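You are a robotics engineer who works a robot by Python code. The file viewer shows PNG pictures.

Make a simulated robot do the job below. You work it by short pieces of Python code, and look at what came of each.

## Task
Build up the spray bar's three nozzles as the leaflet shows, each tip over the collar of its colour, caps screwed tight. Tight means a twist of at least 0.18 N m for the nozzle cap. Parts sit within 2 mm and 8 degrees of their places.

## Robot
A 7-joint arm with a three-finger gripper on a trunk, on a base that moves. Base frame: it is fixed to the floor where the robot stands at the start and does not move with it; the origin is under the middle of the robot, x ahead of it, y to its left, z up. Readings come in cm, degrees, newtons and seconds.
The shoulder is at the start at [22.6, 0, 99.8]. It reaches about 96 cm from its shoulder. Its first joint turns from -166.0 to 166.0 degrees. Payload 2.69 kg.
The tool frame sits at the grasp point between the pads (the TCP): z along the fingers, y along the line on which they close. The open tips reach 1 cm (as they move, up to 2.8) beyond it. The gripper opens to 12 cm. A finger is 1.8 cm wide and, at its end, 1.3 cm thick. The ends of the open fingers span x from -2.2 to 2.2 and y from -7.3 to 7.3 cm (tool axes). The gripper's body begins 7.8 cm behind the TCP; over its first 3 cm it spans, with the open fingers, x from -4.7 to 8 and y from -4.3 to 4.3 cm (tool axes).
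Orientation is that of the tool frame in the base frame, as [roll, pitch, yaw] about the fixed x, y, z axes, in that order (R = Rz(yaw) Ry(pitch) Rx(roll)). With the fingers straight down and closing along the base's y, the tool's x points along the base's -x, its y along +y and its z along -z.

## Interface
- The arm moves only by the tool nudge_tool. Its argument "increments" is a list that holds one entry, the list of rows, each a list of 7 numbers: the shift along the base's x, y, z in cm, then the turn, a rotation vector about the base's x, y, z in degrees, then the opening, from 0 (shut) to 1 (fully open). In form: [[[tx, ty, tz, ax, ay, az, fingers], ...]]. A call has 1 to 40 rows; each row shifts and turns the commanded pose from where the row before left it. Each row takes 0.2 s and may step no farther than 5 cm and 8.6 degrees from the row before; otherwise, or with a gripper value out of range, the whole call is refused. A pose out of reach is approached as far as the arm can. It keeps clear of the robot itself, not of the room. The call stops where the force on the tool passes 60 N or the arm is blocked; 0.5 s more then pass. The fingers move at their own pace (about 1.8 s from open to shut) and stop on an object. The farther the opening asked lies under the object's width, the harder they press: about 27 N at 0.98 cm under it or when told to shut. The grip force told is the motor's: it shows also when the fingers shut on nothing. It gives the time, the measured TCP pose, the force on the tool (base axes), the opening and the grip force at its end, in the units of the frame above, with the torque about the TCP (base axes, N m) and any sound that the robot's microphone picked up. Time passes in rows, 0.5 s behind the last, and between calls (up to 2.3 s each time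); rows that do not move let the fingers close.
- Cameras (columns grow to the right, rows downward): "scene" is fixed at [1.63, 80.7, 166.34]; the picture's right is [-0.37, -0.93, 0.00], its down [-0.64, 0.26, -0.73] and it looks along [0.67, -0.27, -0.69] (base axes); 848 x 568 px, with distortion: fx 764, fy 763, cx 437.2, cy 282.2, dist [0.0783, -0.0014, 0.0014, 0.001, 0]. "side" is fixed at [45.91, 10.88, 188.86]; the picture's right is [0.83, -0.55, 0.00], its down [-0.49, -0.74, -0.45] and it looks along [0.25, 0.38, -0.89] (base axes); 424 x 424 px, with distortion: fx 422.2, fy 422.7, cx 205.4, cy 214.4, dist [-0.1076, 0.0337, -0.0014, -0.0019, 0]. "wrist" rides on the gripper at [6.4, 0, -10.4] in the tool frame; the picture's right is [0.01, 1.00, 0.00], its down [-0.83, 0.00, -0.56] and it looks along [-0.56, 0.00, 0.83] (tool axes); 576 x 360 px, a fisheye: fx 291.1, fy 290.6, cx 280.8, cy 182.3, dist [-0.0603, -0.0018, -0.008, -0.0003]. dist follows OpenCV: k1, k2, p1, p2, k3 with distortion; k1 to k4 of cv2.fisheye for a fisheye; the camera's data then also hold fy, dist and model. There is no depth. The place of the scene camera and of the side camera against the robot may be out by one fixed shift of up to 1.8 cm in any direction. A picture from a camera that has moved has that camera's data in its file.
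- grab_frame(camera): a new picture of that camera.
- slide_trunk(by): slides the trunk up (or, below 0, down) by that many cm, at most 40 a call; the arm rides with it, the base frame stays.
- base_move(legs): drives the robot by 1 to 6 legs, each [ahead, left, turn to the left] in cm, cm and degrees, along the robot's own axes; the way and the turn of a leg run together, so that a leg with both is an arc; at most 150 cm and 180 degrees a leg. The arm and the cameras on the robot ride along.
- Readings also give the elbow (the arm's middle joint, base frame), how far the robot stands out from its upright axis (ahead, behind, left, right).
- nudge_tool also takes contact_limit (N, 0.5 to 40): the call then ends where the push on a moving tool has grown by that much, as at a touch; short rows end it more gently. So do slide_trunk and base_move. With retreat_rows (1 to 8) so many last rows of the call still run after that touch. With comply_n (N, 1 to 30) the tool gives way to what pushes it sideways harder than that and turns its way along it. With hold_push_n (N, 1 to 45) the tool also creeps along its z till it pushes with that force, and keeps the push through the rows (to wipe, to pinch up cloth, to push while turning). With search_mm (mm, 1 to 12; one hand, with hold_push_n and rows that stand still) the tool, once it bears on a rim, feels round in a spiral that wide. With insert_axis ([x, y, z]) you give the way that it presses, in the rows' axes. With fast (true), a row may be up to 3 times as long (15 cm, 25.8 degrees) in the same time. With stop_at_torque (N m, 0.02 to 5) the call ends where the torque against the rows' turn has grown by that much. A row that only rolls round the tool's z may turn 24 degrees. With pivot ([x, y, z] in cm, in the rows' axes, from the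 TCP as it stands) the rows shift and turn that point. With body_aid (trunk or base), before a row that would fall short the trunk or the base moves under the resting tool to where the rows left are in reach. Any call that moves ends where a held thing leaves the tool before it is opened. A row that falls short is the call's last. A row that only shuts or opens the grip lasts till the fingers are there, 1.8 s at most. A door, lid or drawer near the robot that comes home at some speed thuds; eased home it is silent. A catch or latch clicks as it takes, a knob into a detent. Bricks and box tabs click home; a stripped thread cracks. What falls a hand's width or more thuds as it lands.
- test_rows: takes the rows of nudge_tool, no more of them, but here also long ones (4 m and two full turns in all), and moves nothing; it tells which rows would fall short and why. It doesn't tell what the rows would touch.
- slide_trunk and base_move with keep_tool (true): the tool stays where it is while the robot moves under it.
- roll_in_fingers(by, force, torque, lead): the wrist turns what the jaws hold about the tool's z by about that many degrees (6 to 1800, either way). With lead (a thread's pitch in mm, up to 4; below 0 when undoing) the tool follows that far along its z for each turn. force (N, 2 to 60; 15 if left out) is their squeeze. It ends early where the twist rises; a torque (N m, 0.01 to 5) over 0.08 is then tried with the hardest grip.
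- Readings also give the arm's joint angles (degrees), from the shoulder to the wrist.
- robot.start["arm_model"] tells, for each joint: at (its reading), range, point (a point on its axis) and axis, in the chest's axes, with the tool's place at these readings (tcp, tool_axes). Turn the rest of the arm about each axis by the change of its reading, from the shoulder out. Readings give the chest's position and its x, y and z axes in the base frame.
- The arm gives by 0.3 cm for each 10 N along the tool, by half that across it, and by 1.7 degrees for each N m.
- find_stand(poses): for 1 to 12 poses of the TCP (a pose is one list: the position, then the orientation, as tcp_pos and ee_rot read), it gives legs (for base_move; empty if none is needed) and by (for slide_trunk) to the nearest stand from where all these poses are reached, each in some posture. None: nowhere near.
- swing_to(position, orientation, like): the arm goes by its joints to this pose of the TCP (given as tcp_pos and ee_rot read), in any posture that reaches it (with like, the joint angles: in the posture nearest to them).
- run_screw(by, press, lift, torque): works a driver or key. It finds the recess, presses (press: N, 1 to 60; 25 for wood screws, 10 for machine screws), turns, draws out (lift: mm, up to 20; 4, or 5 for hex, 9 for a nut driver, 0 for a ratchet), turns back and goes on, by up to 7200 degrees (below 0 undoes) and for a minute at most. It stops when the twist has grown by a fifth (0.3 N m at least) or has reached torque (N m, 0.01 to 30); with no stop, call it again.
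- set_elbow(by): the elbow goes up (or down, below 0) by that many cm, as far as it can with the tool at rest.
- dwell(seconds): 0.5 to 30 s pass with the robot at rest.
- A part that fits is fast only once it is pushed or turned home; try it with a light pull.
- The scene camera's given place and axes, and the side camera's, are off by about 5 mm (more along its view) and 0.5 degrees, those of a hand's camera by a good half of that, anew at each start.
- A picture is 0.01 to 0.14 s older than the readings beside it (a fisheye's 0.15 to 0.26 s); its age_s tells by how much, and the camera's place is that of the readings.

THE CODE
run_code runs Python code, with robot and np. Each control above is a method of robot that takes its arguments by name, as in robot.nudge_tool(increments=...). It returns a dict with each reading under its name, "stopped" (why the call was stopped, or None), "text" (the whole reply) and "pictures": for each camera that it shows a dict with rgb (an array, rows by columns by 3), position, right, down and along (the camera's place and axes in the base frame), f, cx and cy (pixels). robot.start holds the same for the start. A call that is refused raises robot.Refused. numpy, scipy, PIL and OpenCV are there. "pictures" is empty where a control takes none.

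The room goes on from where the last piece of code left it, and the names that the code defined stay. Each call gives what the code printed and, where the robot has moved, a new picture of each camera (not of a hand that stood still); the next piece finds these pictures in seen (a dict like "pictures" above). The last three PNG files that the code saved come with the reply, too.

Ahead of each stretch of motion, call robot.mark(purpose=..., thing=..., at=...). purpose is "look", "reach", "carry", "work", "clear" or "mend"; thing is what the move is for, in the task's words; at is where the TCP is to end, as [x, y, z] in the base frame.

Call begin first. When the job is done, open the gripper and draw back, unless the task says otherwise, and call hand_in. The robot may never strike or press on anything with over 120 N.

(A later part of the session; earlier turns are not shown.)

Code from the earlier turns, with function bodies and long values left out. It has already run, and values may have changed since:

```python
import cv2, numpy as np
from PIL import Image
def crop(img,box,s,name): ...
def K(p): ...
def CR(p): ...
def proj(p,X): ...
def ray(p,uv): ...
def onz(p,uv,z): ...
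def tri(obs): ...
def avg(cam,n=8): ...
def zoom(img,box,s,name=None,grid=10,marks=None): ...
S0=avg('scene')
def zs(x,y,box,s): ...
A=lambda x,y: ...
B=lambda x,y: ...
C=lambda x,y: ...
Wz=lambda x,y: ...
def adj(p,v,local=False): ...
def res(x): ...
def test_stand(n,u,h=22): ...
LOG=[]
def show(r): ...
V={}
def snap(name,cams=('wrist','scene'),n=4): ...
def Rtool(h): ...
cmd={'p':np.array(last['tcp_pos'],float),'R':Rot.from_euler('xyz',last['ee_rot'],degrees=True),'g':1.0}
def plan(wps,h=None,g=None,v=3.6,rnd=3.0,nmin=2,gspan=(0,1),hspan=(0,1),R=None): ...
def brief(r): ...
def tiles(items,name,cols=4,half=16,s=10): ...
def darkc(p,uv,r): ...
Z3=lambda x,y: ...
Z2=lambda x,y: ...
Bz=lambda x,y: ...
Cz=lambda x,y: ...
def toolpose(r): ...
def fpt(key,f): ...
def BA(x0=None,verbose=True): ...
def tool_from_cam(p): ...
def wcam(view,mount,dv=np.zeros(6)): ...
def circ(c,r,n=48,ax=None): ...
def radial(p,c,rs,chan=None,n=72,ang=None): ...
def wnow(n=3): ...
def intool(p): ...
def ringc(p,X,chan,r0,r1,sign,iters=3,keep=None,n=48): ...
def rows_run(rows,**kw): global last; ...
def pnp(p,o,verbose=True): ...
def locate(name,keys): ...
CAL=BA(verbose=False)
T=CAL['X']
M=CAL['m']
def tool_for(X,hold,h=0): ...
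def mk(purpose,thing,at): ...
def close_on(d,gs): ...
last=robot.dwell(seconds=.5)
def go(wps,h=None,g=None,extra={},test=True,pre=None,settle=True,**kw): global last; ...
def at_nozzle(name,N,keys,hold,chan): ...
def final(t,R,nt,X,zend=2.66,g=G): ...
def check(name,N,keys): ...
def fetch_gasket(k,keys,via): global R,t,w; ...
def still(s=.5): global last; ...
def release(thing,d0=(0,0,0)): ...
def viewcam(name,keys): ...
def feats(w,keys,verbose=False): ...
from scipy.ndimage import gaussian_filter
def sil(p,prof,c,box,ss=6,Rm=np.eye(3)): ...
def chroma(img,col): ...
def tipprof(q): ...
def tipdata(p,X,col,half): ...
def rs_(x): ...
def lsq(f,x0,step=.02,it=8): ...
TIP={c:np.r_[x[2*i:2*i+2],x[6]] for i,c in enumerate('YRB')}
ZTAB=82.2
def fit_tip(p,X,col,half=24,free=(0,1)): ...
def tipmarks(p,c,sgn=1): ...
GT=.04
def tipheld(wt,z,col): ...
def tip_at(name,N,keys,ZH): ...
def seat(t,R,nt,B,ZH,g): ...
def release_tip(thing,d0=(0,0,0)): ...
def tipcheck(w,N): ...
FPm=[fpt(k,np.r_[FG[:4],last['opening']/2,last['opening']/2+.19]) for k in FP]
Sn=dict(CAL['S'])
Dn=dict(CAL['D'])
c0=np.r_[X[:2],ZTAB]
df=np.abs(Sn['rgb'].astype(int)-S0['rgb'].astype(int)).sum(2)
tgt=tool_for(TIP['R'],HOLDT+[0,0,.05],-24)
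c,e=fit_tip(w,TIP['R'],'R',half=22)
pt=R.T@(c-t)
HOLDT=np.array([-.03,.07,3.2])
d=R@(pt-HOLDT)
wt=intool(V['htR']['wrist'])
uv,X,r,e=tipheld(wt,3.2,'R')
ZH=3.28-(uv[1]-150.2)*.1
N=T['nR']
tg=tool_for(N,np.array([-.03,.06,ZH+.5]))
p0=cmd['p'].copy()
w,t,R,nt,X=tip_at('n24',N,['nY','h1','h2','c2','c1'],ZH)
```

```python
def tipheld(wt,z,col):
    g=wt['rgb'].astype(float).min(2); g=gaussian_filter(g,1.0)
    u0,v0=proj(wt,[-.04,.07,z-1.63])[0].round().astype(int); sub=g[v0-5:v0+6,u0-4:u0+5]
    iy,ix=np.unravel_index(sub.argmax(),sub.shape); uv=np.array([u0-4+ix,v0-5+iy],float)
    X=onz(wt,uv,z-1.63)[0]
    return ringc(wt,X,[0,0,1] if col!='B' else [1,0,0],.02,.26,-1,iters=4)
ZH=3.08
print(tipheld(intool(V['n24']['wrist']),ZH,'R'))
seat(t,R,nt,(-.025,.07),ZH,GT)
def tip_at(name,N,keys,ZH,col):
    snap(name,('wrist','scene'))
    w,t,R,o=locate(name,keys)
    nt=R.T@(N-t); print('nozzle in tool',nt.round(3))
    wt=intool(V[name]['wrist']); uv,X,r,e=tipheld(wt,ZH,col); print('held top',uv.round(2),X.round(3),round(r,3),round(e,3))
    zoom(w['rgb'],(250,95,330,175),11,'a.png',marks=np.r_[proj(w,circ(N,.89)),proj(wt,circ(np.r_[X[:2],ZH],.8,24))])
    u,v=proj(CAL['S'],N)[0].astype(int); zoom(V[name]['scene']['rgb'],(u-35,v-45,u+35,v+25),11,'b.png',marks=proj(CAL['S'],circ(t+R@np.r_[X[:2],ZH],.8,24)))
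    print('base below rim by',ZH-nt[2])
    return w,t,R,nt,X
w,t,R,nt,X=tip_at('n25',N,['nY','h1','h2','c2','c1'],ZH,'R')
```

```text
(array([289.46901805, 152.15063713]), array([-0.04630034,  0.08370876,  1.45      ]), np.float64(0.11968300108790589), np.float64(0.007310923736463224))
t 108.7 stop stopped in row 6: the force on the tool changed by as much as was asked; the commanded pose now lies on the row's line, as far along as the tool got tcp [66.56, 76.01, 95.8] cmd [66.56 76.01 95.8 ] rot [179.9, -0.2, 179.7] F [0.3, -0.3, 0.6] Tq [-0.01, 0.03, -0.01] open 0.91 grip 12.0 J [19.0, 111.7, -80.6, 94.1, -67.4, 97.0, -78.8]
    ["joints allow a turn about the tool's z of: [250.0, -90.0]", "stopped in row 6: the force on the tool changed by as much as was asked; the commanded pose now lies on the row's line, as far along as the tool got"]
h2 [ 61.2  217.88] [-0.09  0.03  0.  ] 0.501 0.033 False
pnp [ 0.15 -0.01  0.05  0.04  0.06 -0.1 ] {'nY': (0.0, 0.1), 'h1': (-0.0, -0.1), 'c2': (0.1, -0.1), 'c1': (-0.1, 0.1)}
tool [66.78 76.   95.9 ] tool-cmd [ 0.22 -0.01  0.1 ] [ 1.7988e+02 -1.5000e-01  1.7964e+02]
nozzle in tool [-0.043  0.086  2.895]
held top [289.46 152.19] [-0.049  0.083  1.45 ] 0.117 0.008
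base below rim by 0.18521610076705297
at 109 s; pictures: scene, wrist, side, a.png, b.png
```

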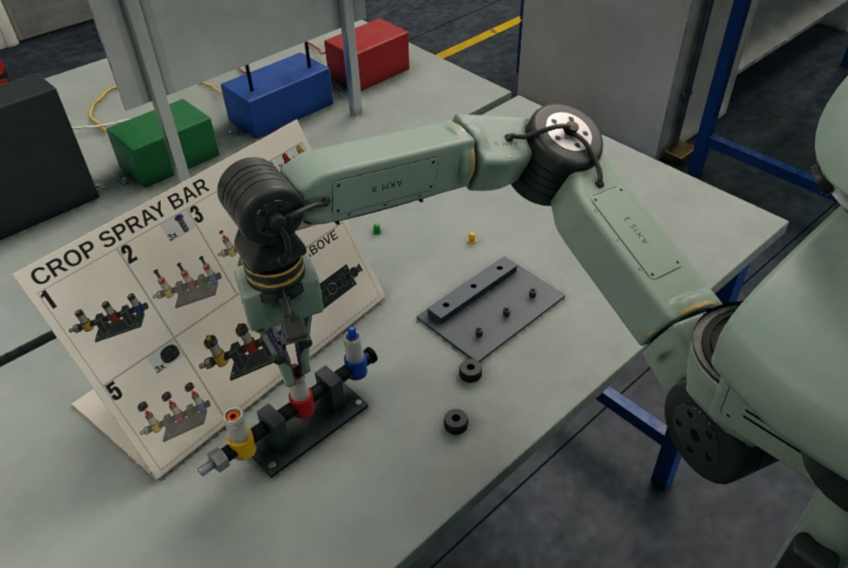

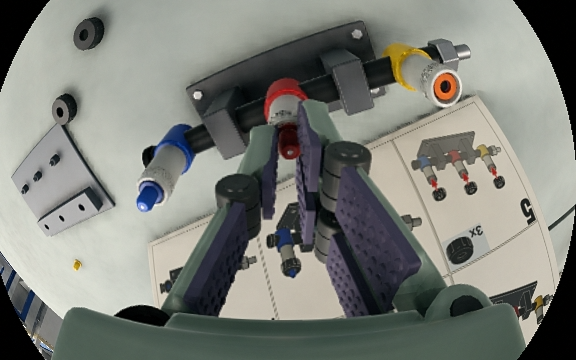

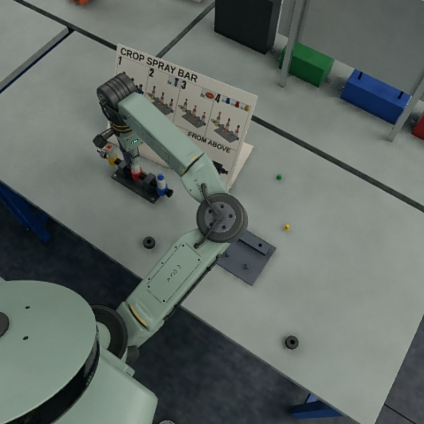

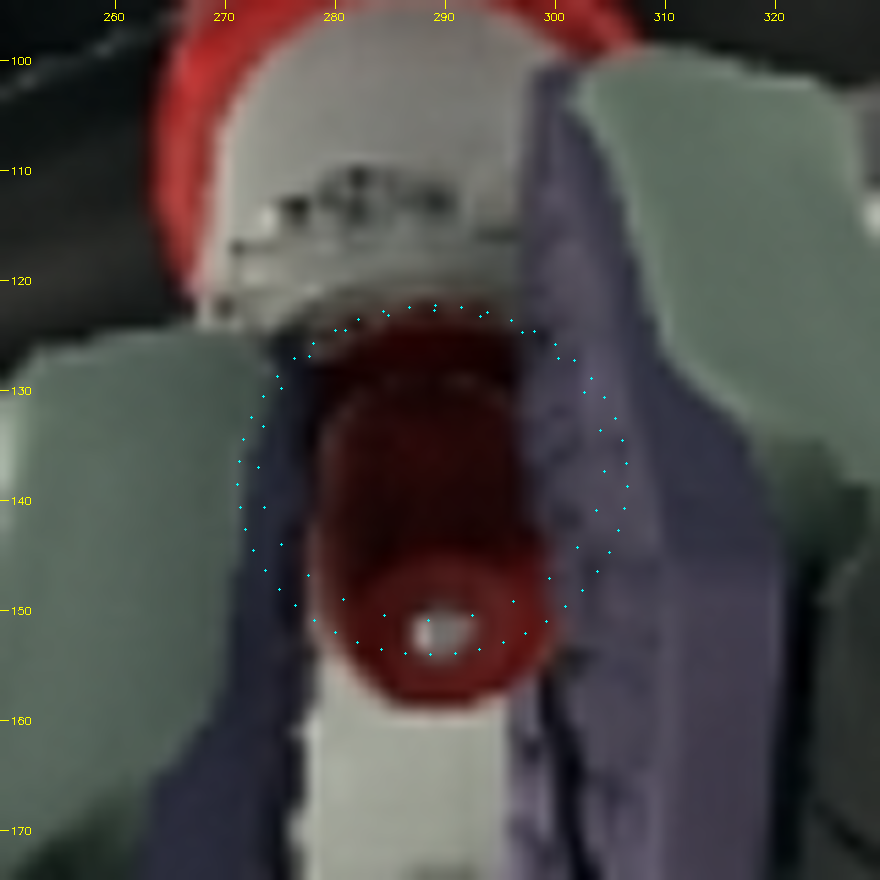

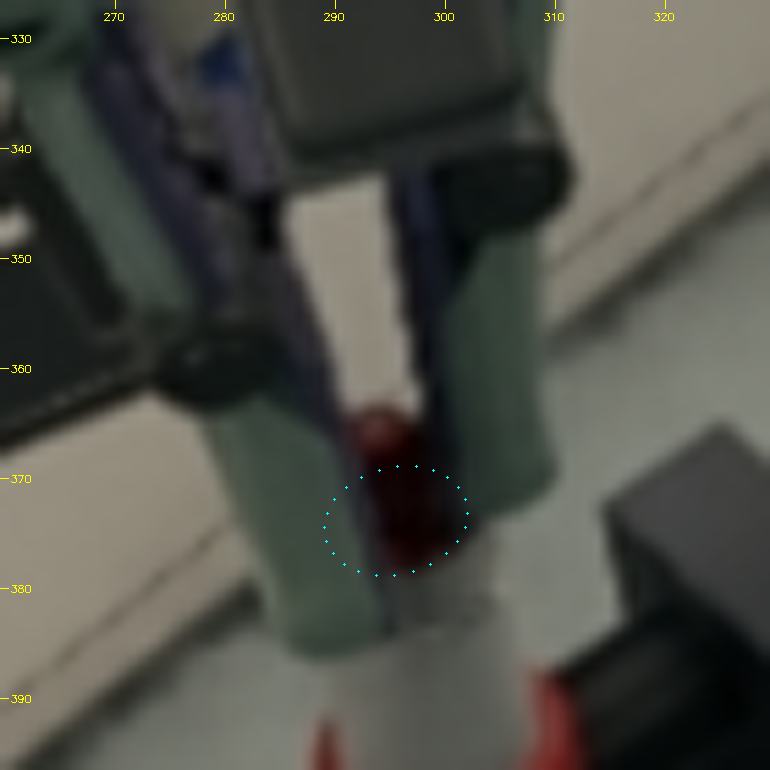

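```python
cmd['p']=t.copy()
release_tip('red tip')
w,t,R=check('n26',N,['nY','h1','h2','c2','c1'])
def tipcheck(w,N,col):
    uv,X,r,e=ringc(w,N+[0,0,1.63-.22],[0,0,1] if col!='B' else [1,0,0],.02,.26,-1,iters=4); print('tip top off axis',(X-N).round(3),r,e)
    u,v=proj(w,N)[0].astype(int); zoom(w['rgb'],(u-35,v-35,u+35,v+35),11,'a.png',marks=np.r_[proj(w,circ(N,.89)),tipmarks(w,N-[0,0,.22])]); return X
TOP={'B':T['nB']+[.03,-.06,1.41]}
TOP['R']=tipcheck(w,N,'R')
Sn['rgb']=V['n26']['scene']['rgb']; print(fit_tip(Sn,TIP['Y'],'Y',half=10),TIP['Y'])
```

```text
t 111.1 stop None tcp [66.73, 76.15, 98.63] cmd [66.78 76.   98.72] rot [179.9, -0.3, 179.7] F [-0.6, 0.2, 0.3] Tq [-0.03, 0.01, -0.01] open 2.68 grip 0.0 J [18.2, 113.5, -79.0, 91.2, -65.8, 99.5, -79.9]
    ["joints allow a turn about the tool's z of: [250.0, -90.0]"]
pnp [ 0.1   0.04 -0.06  0.07  0.   -0.  ] {'nY': (0.0, 0.0), 'h1': (0.1, 0.0), 'h2': (-0.1, -0.2), 'c2': (0.0, 0.0), 'c1': (0.0, 0.1)}
tool [66.86 76.1  98.54] tool-cmd [ 0.09  0.09 -0.18] [ 1.7983e+02 -1.6000e-01  1.7964e+02]
tip top off axis [ 0.031 -0.02   1.41 ] 0.11909410730659425 0.006505987862743944
(array([93.74860638, 40.23015923, 82.2       ]), np.float64(0.40245354415081214)) [93.69428914 40.25141527 82.2       ]
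at 111 s; pictures: scene, wrist, side, b.png, a.png
```

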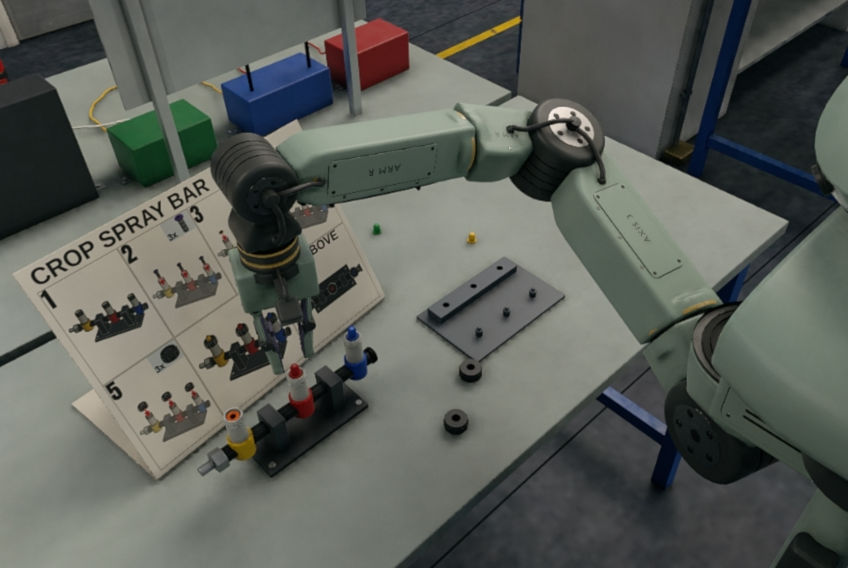

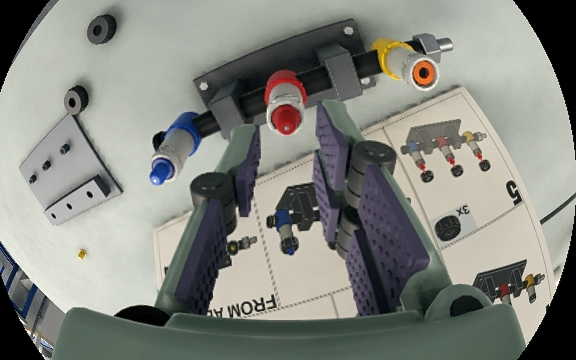

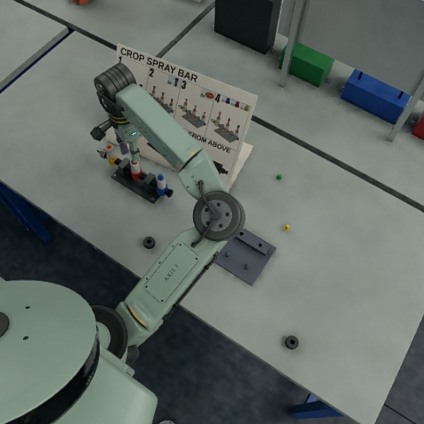

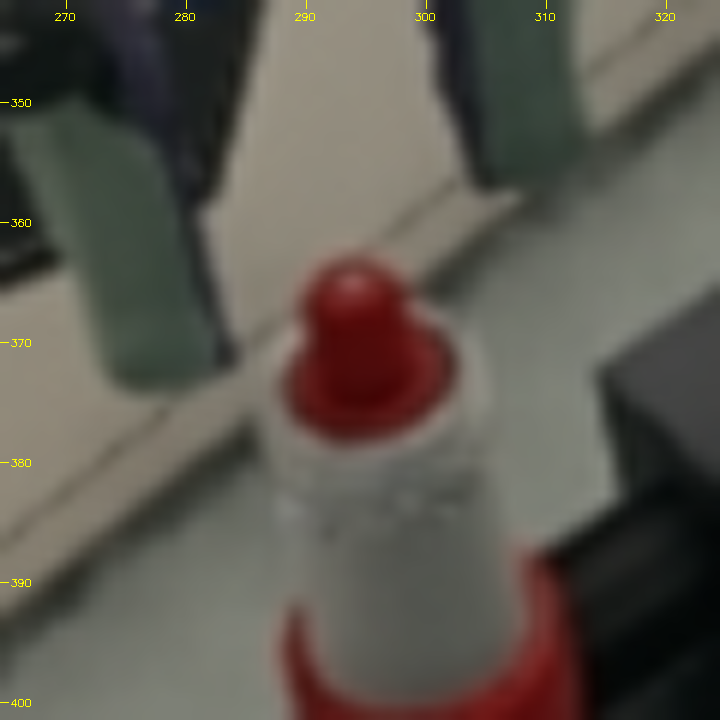

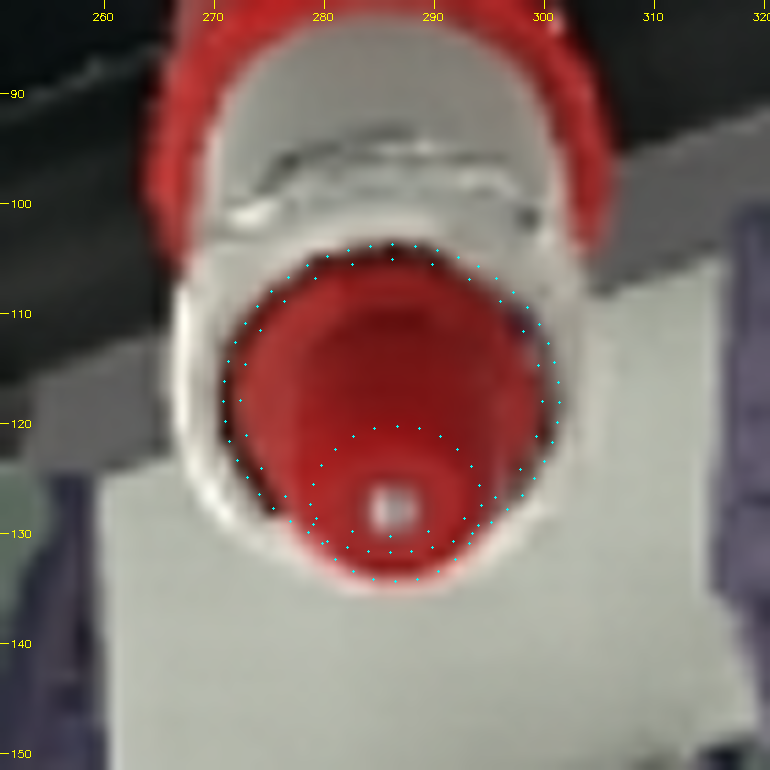

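```python
cmd['p']=t.copy()
tgt=tool_for(TIP['Y'],HOLDT); mk('reach','yellow tip',tgt)
go([[70.5,66,99.3],[78,54,98.5],tgt+[0,0,6.5],tgt+[0,0,2.5]],h=0,g=.22,v=3.6)
snap('gtY0',('wrist',))
w,t,R,o=locate('gtY0',['h1','h2','h3'])
c,e=fit_tip(w,TIP['Y'],'Y',half=20); pt=R.T@(c-t); print(c,e,'in tool',pt)
zoom(w['rgb'],(230,70,350,190),6,'a.png',marks=tipmarks(w,c))
assert np.linalg.norm(c-TIP['Y'])<.4 and e<120
d=R@(pt-HOLDT); cmd['p']=t.copy()
go([t+d],v=1.2,nmin=3)
snap('gtY',('wrist','scene'))
w,t,R,o=locate('gtY',['h1','h2','h3'])
c,e=fit_tip(w,TIP['Y'],'Y',half=22); pt=R.T@(c-t); print(c,e,'in tool',pt)
zoom(w['rgb'],(230,90,350,210),6,'b.png',marks=tipmarks(w,c))
```

```text
t 114.8 stop None tcp [93.31, 40.35, 88.07] cmd [93.66 40.18 87.9 ] rot [179.9, -0.3, 179.7] F [-0.1, 0.5, -0.1] Tq [-0.02, 0.0, -0.03] open 2.68 grip 0.1 J [60.6, 98.9, -82.0, 85.5, -81.5, 98.6, -131.0]
    ["joints allow a turn about the tool's z of: [310.0, -40.0]"]
Traceback (most recent call last):
  File "code19", line 25, in locate
    p=V[name]['wrist']; w,t,R=wcam(p,M); o=feats(w,keys); w,t,R=pnp(p,o,False); o=feats(w,list(o)); w,t,R=pnp(p,o)
                                                                ~~~^^^^^^^^^^^
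  File "code19", line 7, in pnp
    s=least_squares(res,np.zeros(6),loss='soft_l1');
  File "code19", line 6, in res
    def res(dv): return np.r_[dv[:3]/.1,dv[3:]/.12,((proj(wcam(p,M,dv)[0],X)-U)/.25).ravel()]
                                                     ~~~~^^^^^^^^^^^^^^^^^^^
  File "code2", line 9, in proj
    X=np.atleast_2d(np.array(X,float)); c=(X-p['position'])@CR(p).T
                                           ~^~~~~~~~~~~~~~
ValueError: operands could not be broadcast together with shapes (1,0) (3,)
at 115 s; pictures: scene, wrist, side
```

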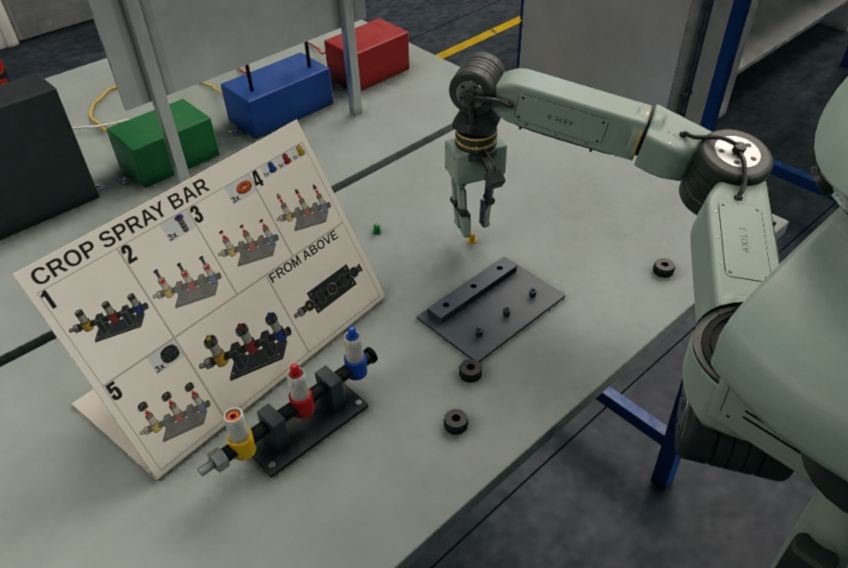

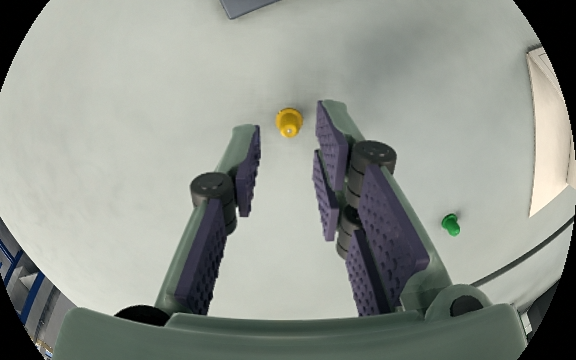

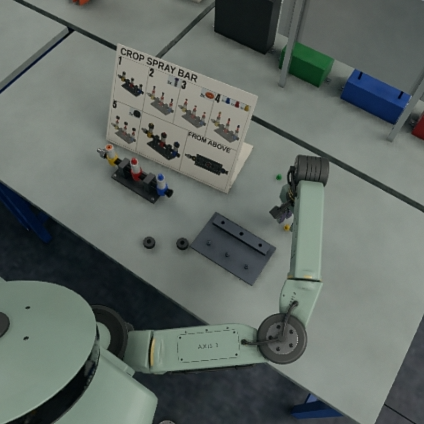

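```python
w,t,R=wcam('gtY0',M); print(t)
c,e=fit_tip(w,TIP['Y'],'Y',half=20); pt=R.T@(c-t); print(c,e,'in tool',pt)
assert np.linalg.norm(c-TIP['Y'])<.5
d=R@(pt-HOLDT); cmd['p']=t.copy()
go([t+d],v=1.2,nmin=3)
snap('gtY',('wrist','scene'))
w,t,R=wcam('gtY',M); print(t)
c,e=fit_tip(w,TIP['Y'],'Y',half=22); pt=R.T@(c-t); print(c,e,'in tool',pt)
zoom(w['rgb'],(230,90,350,210),6,'a.png',marks=tipmarks(w,c))
```

```text
[93.54968903 40.16400506 88.08234917]
[93.73605301 40.30526024 82.2       ] 9.643772021577245 in tool [-0.20493844  0.12057942  5.88219153]
t 116.1 stop None tcp [93.7, 40.42, 85.29] cmd [93.72 40.22 85.4 ] rot [179.9, -0.3, 179.7] F [-0.2, 1.0, 0.0] Tq [0.01, 0.0, -0.01] open 2.68 grip 0.1 J [60.6, 96.9, -83.9, 86.0, -83.3, 96.6, -131.0]
    ["joints allow a turn about the tool's z of: [310.0, -40.0]"]
[93.73054835 40.28167549 85.36632897]
[93.69087337 40.33071578 82.2       ] 81.65303406070721 in tool [0.02674647 0.04353456 3.16654505]
at 116 s; pictures: scene, wrist, side, a.png
```

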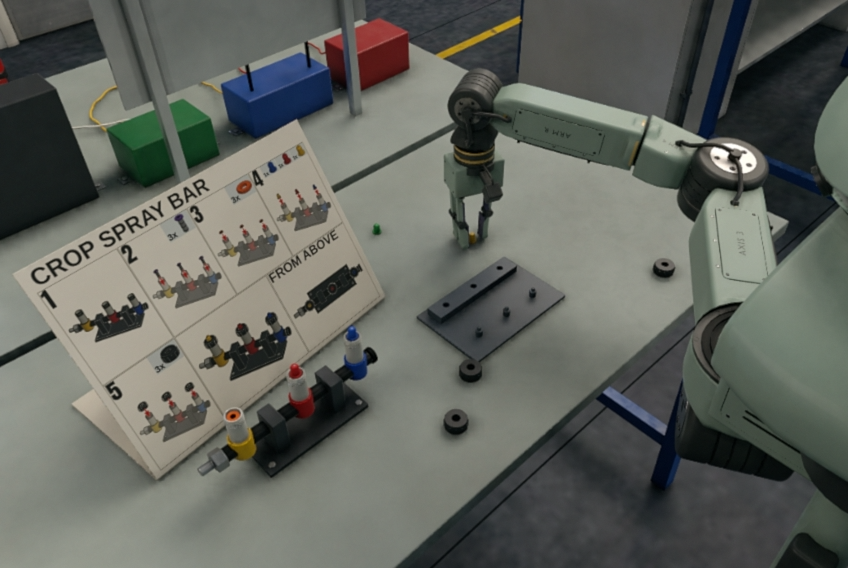

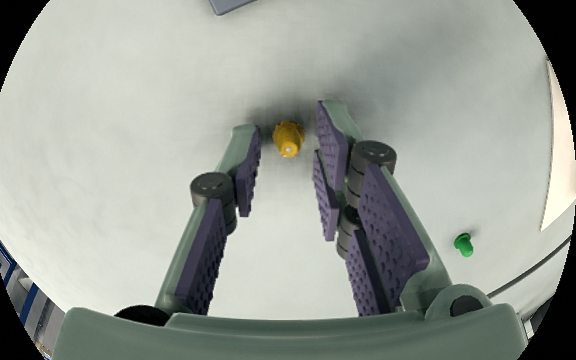

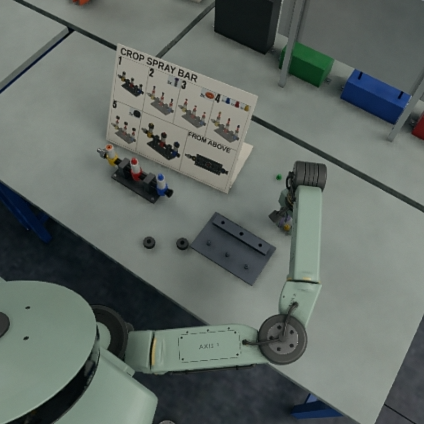

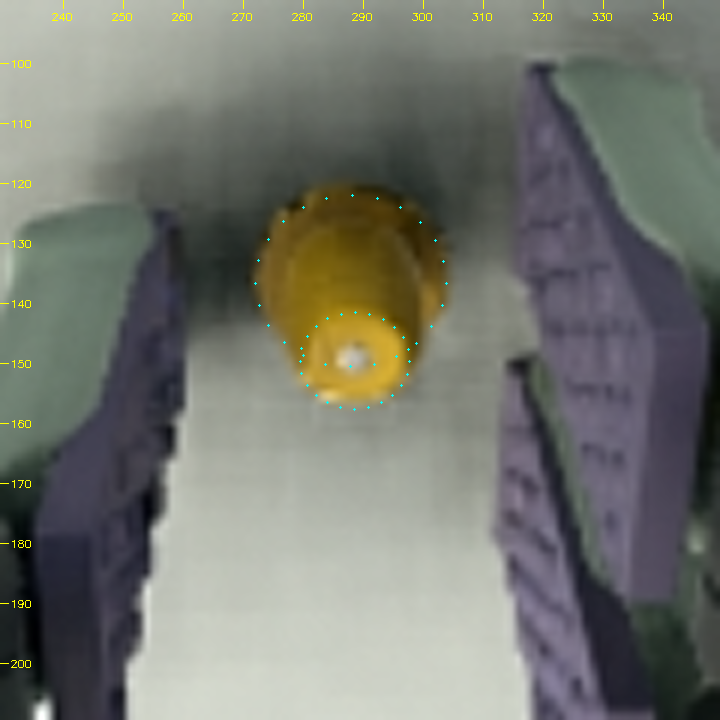

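```python
d=R@(pt-HOLDT); d[2]=0; cmd['p']=t.copy()
close_on(d,[.17,.125,.09,.065,GT])
assert .8<last['opening']<1.1
snap('htY',('wrist',))
wt=intool(V['htY']['wrist']); uv,X,r,e=tipheld(wt,3.2,'Y'); print(uv,X,r,e)
ZH=3.28-(uv[1]-150.2)*.1; print('ZH',ZH)
assert abs(ZH-3.2)<.3 and e<.02
N=T['nY']; tg=tool_for(N,np.array([-.03,.06,ZH+.5])); mk('carry','yellow tip onto the yellow nozzle',tg-[0,0,.7])
p0=cmd['p'].copy()
go([p0+[0,0,7],[78,54,99],[70.5,66,100.2],np.r_[tg[:2],100],tg],h=0,v=3.8,rnd=3.5,pre=[[0,0,.3,0,0,0,GT]]); still()
# landmarks: the white orifice of the seated tips
def dot(w,X,col):
    g=gaussian_filter(w['rgb'].astype(float)[...,0 if col=='B' else 2],.8); u0,v0=proj(w,X)[0].round().astype(int); sub=g[v0-3:v0+4,u0-3:u0+4]
    iy,ix=np.unravel_index(sub.argmax(),sub.shape); X=onz(w,np.array([u0-3+ix,v0-3+iy],float),X[2])[0]
    return ringc(w,X,[0,0,1] if col!='B' else [1,0,0],.02,.26,-1,iters=4)
ob=[]
for nm,ks in(('n23',['nR','nY','h1','h2','c2']),('n24',['nY','h1','h2','c2','c1']),('n25',['nY','h1','c2','c1']),('n26',['nY','h1','h2','c2','c1'])):
    cw=viewcam(nm,ks)[0]; uv,X,r,e=dot(cw,TOP['B'],'B'); ob.append((cw,uv)); print(nm,uv,r,e)
X,e=tri(ob); print('blue top',X-T['nB'],e); T['pB']=X
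cw=viewcam('n26',['nY','h1','h2','c2','c1'])[0]; uv=dot(cw,TOP['R'],'R')[0]; T['pR']=onz(cw,uv,T['pB'][2])[0]; print(T['pR']-T['nR'])
_feats=feats
def feats(w,keys,verbose=False):
    o=_feats(w,[k for k in keys if k[0]!='p'],verbose)
    for k in keys:
        if k[0]=='p':
            u=proj(w,T[k])[0]
            if not(8<u[0]<568 and 6<u[1]<310): continue
            uv,X,r,e=dot(w,T[k],k[1])
            if e<.03 and abs(r-.12)<.05: o[k]=uv
            else: print(k,uv,r,e,False)
    return o
w,t,R,nt,X=tip_at('n27',N,['pR','pB','c2','c1'],ZH,'Y')
```

```text
t 117.7 stop None tcp [93.54, 40.2, 85.29] cmd [93.67 40.26 85.37] rot [179.9, -0.3, 179.7] F [0.7, -0.7, 0.6] Tq [0.0, 0.0, -0.01] open 0.93 grip 15.8 J [60.7, 96.9, -83.9, 86.3, -83.3, 96.6, -130.8]
    ['mean force: [-0.17, 0.07, 0.19]', "joints allow a turn about the tool's z of: [310.0, -40.0]"]
[289.16327162 152.08392434] [-0.10737859  0.07353792  1.57      ] 0.10636328302811729 0.005570195479501157
ZH 3.0916075663941984
t 122.4 stop None tcp [63.26, 84.44, 96.5] cmd [63.41 84.38 96.59] rot [179.9, -0.2, 179.7] F [-0.5, -0.8, -0.8] Tq [-0.02, 0.02, 0.0] open 0.92 grip 15.7 J [3.8, 112.5, -85.2, 80.7, -68.2, 97.9, -77.7]
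    ["joints allow a turn about the tool's z of: [250.0, -90.0]"]
t 122.9 stop None tcp [63.26, 84.44, 96.5] cmd [63.41 84.38 96.59] rot [179.9, -0.3, 179.7] F [-0.4, 0.0, -0.3] Tq [-0.03, -0.04, 0.01] open 0.92 grip 15.2 J [3.8, 112.5, -85.2, 80.7, -68.2, 97.8, -77.7]
    ['mean force: [0.13, -0.06, -0.14]']
n23 [283.72033381 128.30852002] 0.11988532128574234 0.010447875243894116
n24 [147.90460162 197.16552481] 0.11403162781125287 0.005814473452476514
n25 [141.89472844 206.94051937] 0.11167782371547372 0.007625293228614306
n26 [154.51952115 180.39009683] 0.10465671730197114 0.008031511781603613
blue top [-0.00404983 -0.05210202  1.49387069] [array([0. , 0.1]), array([-0.2, -0.1]), array([-0.1,  0. ]), array([ 0.3, -0. ])]
[-0.00568514 -0.02123038  1.49453938]
pB [ 71.8112585  233.59016669] 0.17037204339434708 0.013053146327600663 False
pnp [ 0.02  0.01 -0.01  0.04  0.02 -0.03] {'c2': (-0.0, -0.2), 'c1': (0.0, 0.1), 'pR': (0.0, 0.0)}
tool [63.41 84.29 96.58] tool-cmd [ 0.   -0.09 -0.02] [179.89  -0.25 179.71]
nozzle in tool [-0.04   0.141  3.574]
held top [289.32 152.03] [-0.046  0.077  1.462] 0.115 0.012
base below rim by -0.4819741510238771
at 123 s; pictures: scene, wrist, side, a.png, b.png
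```

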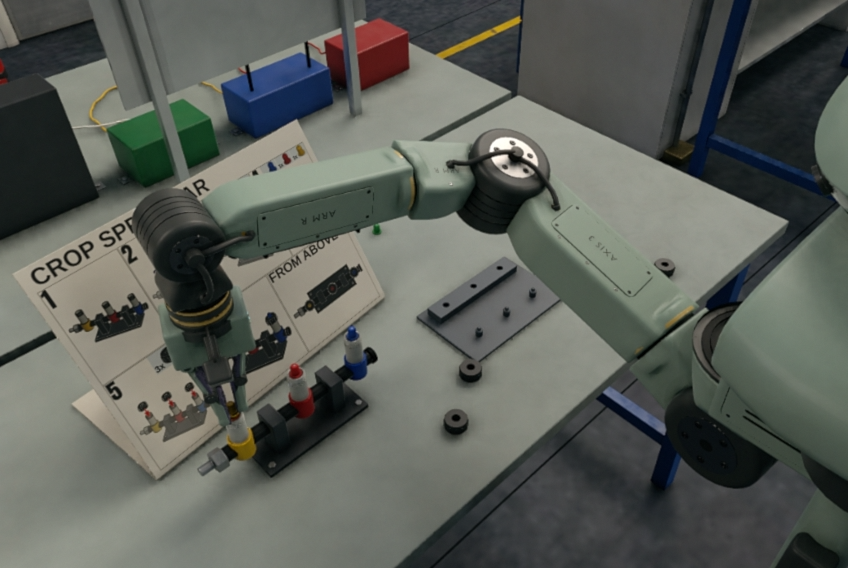

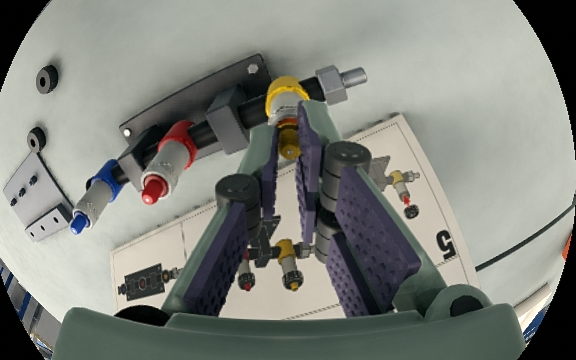

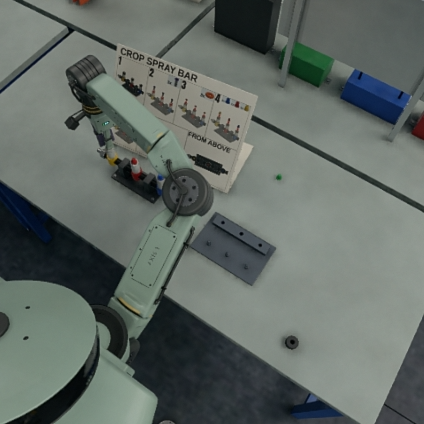

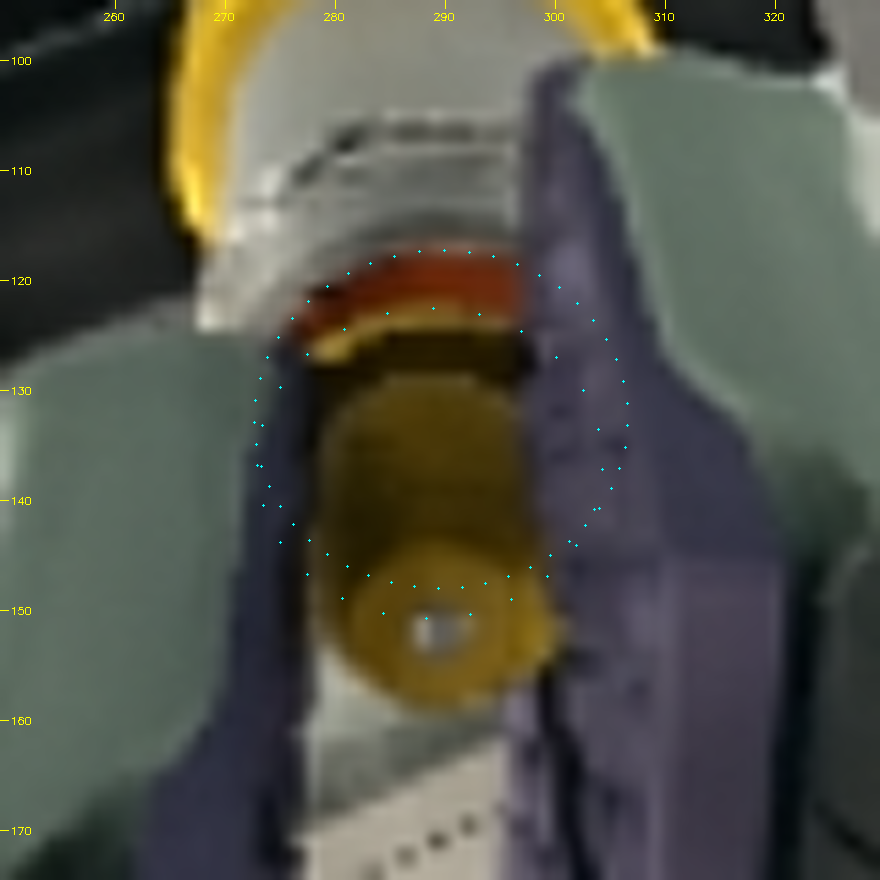

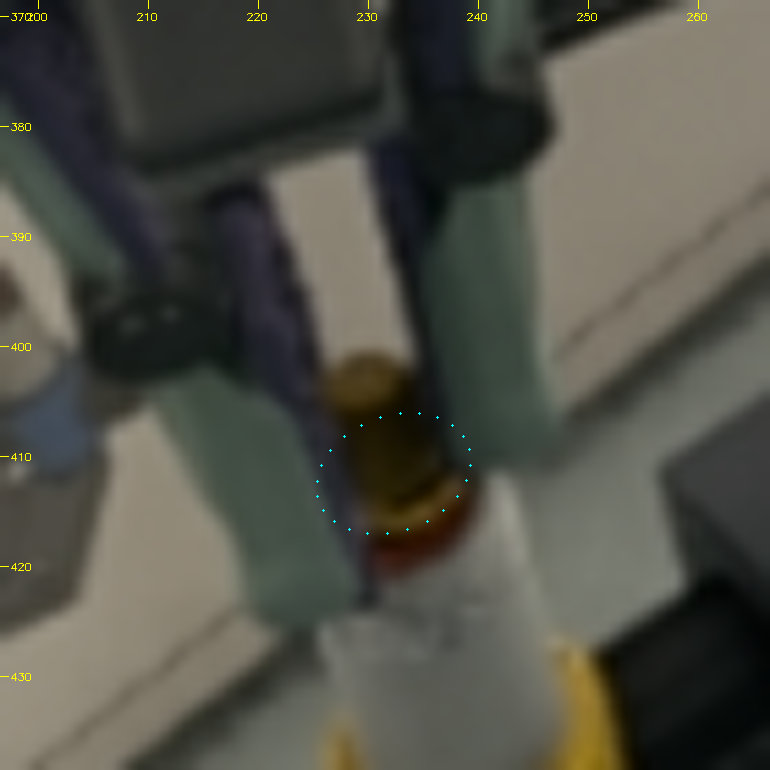

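```python
seat(t,R,nt,(-.025,.07),ZH,GT)
w,t,R,nt,X=tip_at('n28',N,['pR','pB','c2','c1'],ZH,'Y')
```

```text
t 125.0 stop stopped in row 8: the force on the tool changed by as much as was asked; the commanded pose now lies on the row's line, as far along as the tool got tcp [63.19, 84.48, 95.74] cmd [63.19 84.48 95.74] rot [179.9, -0.2, 179.7] F [-1.1, 0.8, -0.2] Tq [-0.04, 0.0, 0.02] open 0.92 grip 14.8 J [3.8, 112.0, -85.5, 81.2, -68.6, 97.3, -77.5]
    ["joints allow a turn about the tool's z of: [250.0, -90.0]", "stopped in row 8: the force on the tool changed by as much as was asked; the commanded pose now lies on the row's line, as far along as the tool got"]
c2 [ 29.48 145.34] [0.09 0.11 0.  ] 0.565 0.028 False
pnp [ 0.03 -0.12 -0.01  0.05  0.19 -0.07] {'c1': (-0.2, -0.1), 'pR': (-0.1, 0.3), 'pB': (1.0, -2.1)}
tool [63.41 84.34 95.84] tool-cmd [ 0.22 -0.14  0.1 ] [179.9   -0.23 179.69]
nozzle in tool [-0.033  0.092  2.835]
held top [289.38 152.18] [-0.054  0.08   1.462] 0.116 0.009
base below rim by 0.2561752980165166
at 125 s; pictures: scene, wrist, side, a.png, b.png
```

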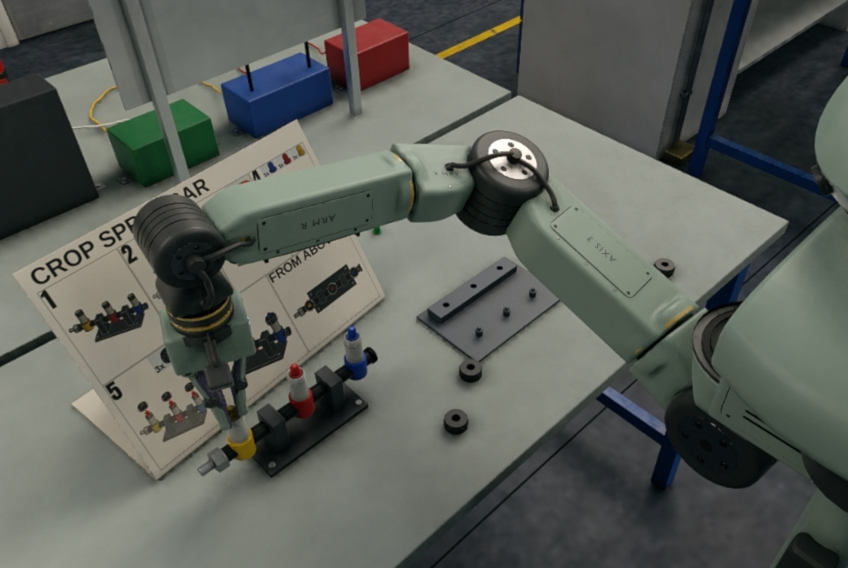

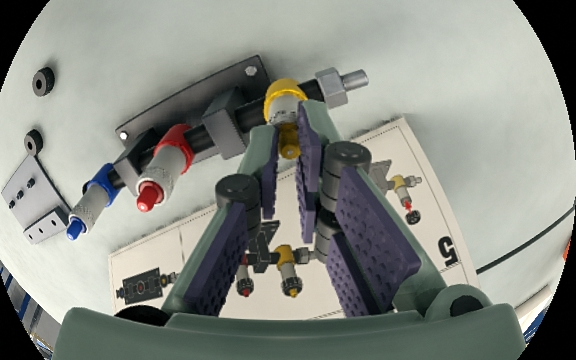

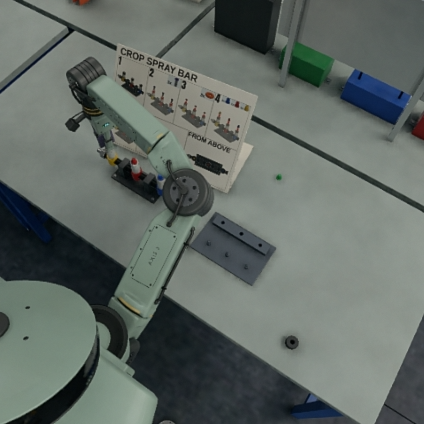

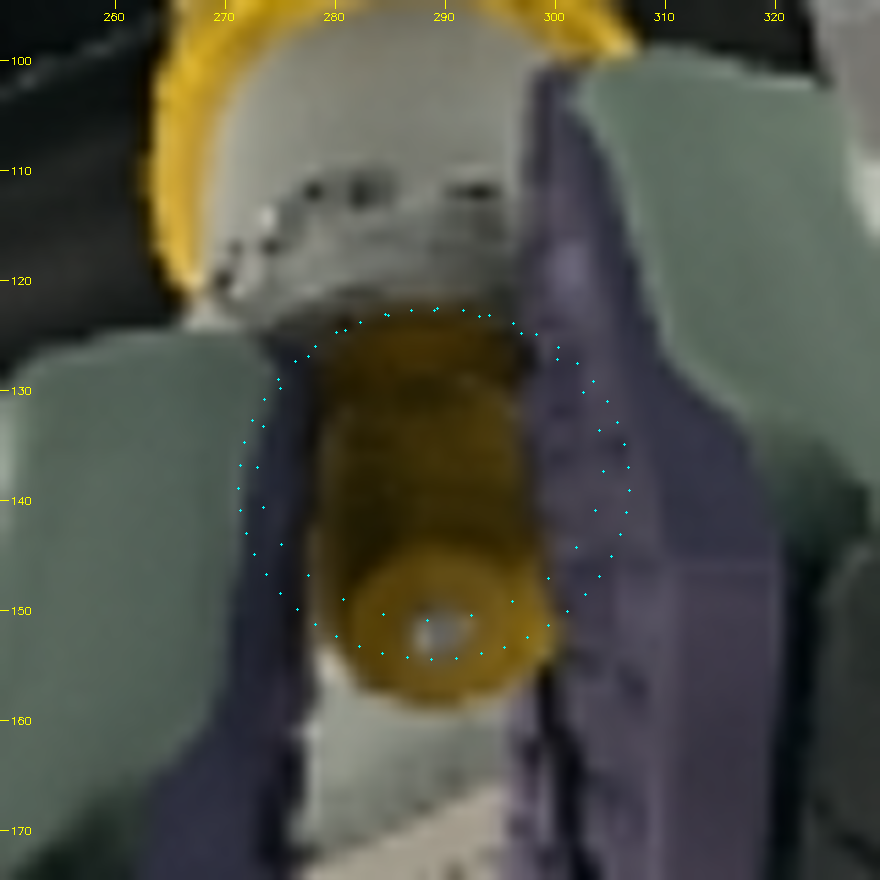

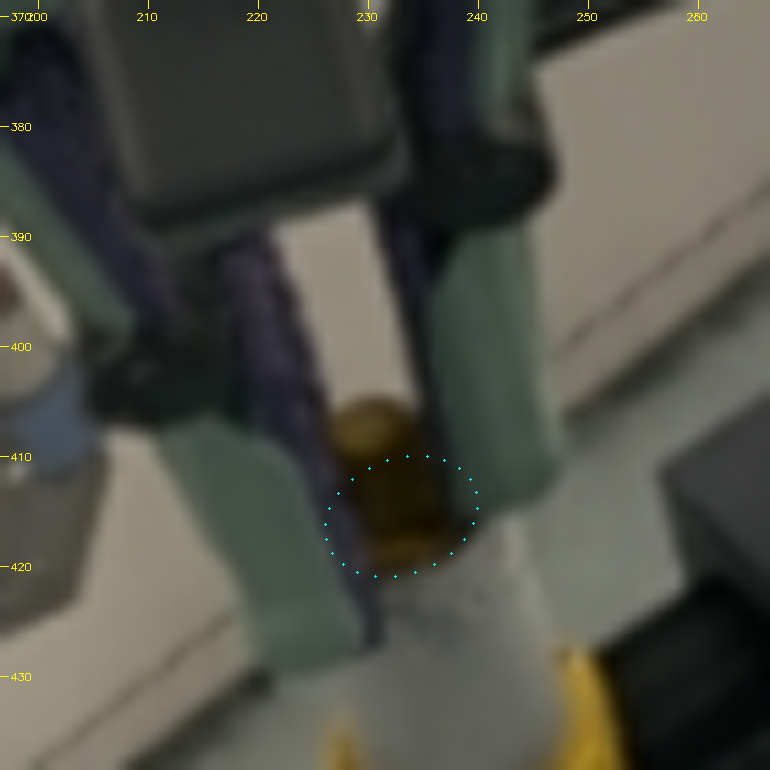

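```python
cmd['p']=t.copy()
release_tip('yellow tip')
w,t,R=check('n29',N,['pR','c2','c1'])
TOP['Y']=tipcheck(w,N,'Y')
T['pY']=onz(w,dot(w,N+[0,0,1.49],'Y')[0],T['pB'][2])[0]; print(T['pY']-N)
cw=viewcam('gtB',['c1','c2'])[0]; cw2=viewcam('g4',['g1','g2','g3','c2'])[0]
def capmarks(p,c): return np.r_[proj(p,circ(c,1.6,36)),proj(p,circ(np.r_[c[:2],ZTAB],1.6,36)),proj(p,circ(c,.6,18))]
a=zoom(cw['rgb'],(75,80,145,155),10,marks=capmarks(cw,T['c1'])); b=zoom(cw2['rgb'],(330,0,412,75),10,marks=capmarks(cw2,T['c2']))
Image.fromarray(np.hstack([a,b])).save('c.png'); print(T['c1'],T['c2'],T['c3'])
```

```text
t 127.3 stop None tcp [63.24, 84.55, 98.82] cmd [63.41 84.34 98.66] rot [179.9, -0.3, 179.7] F [0.0, 0.1, -0.3] Tq [0.02, 0.03, 0.01] open 2.65 grip 0.0 J [2.7, 113.9, -84.2, 78.1, -67.3, 100.0, -78.5]
    ["joints allow a turn about the tool's z of: [250.0, -90.0]"]
pnp [ 0.   -0.02  0.    0.01  0.01 -0.03] {'c2': (-0.0, -0.1), 'c1': (-0.0, 0.1), 'pR': (-0.0, 0.0)}
tool [63.26 84.54 98.74] tool-cmd [-0.16  0.2   0.08] [ 1.7991e+02 -1.7000e-01  1.7972e+02]
tip top off axis [-0.008  0.037  1.41 ] 0.12632320038730846 0.01490947990351966
[-0.04524326  0.03633248  1.49482722]
[59.43981768 57.55369784 83.67053107] [66.77313879 52.23448644 83.66657781] [74.97932355 14.81014111 83.65887166]
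at 127 s; pictures: scene, wrist, side, b.png, a.png, c.png
```

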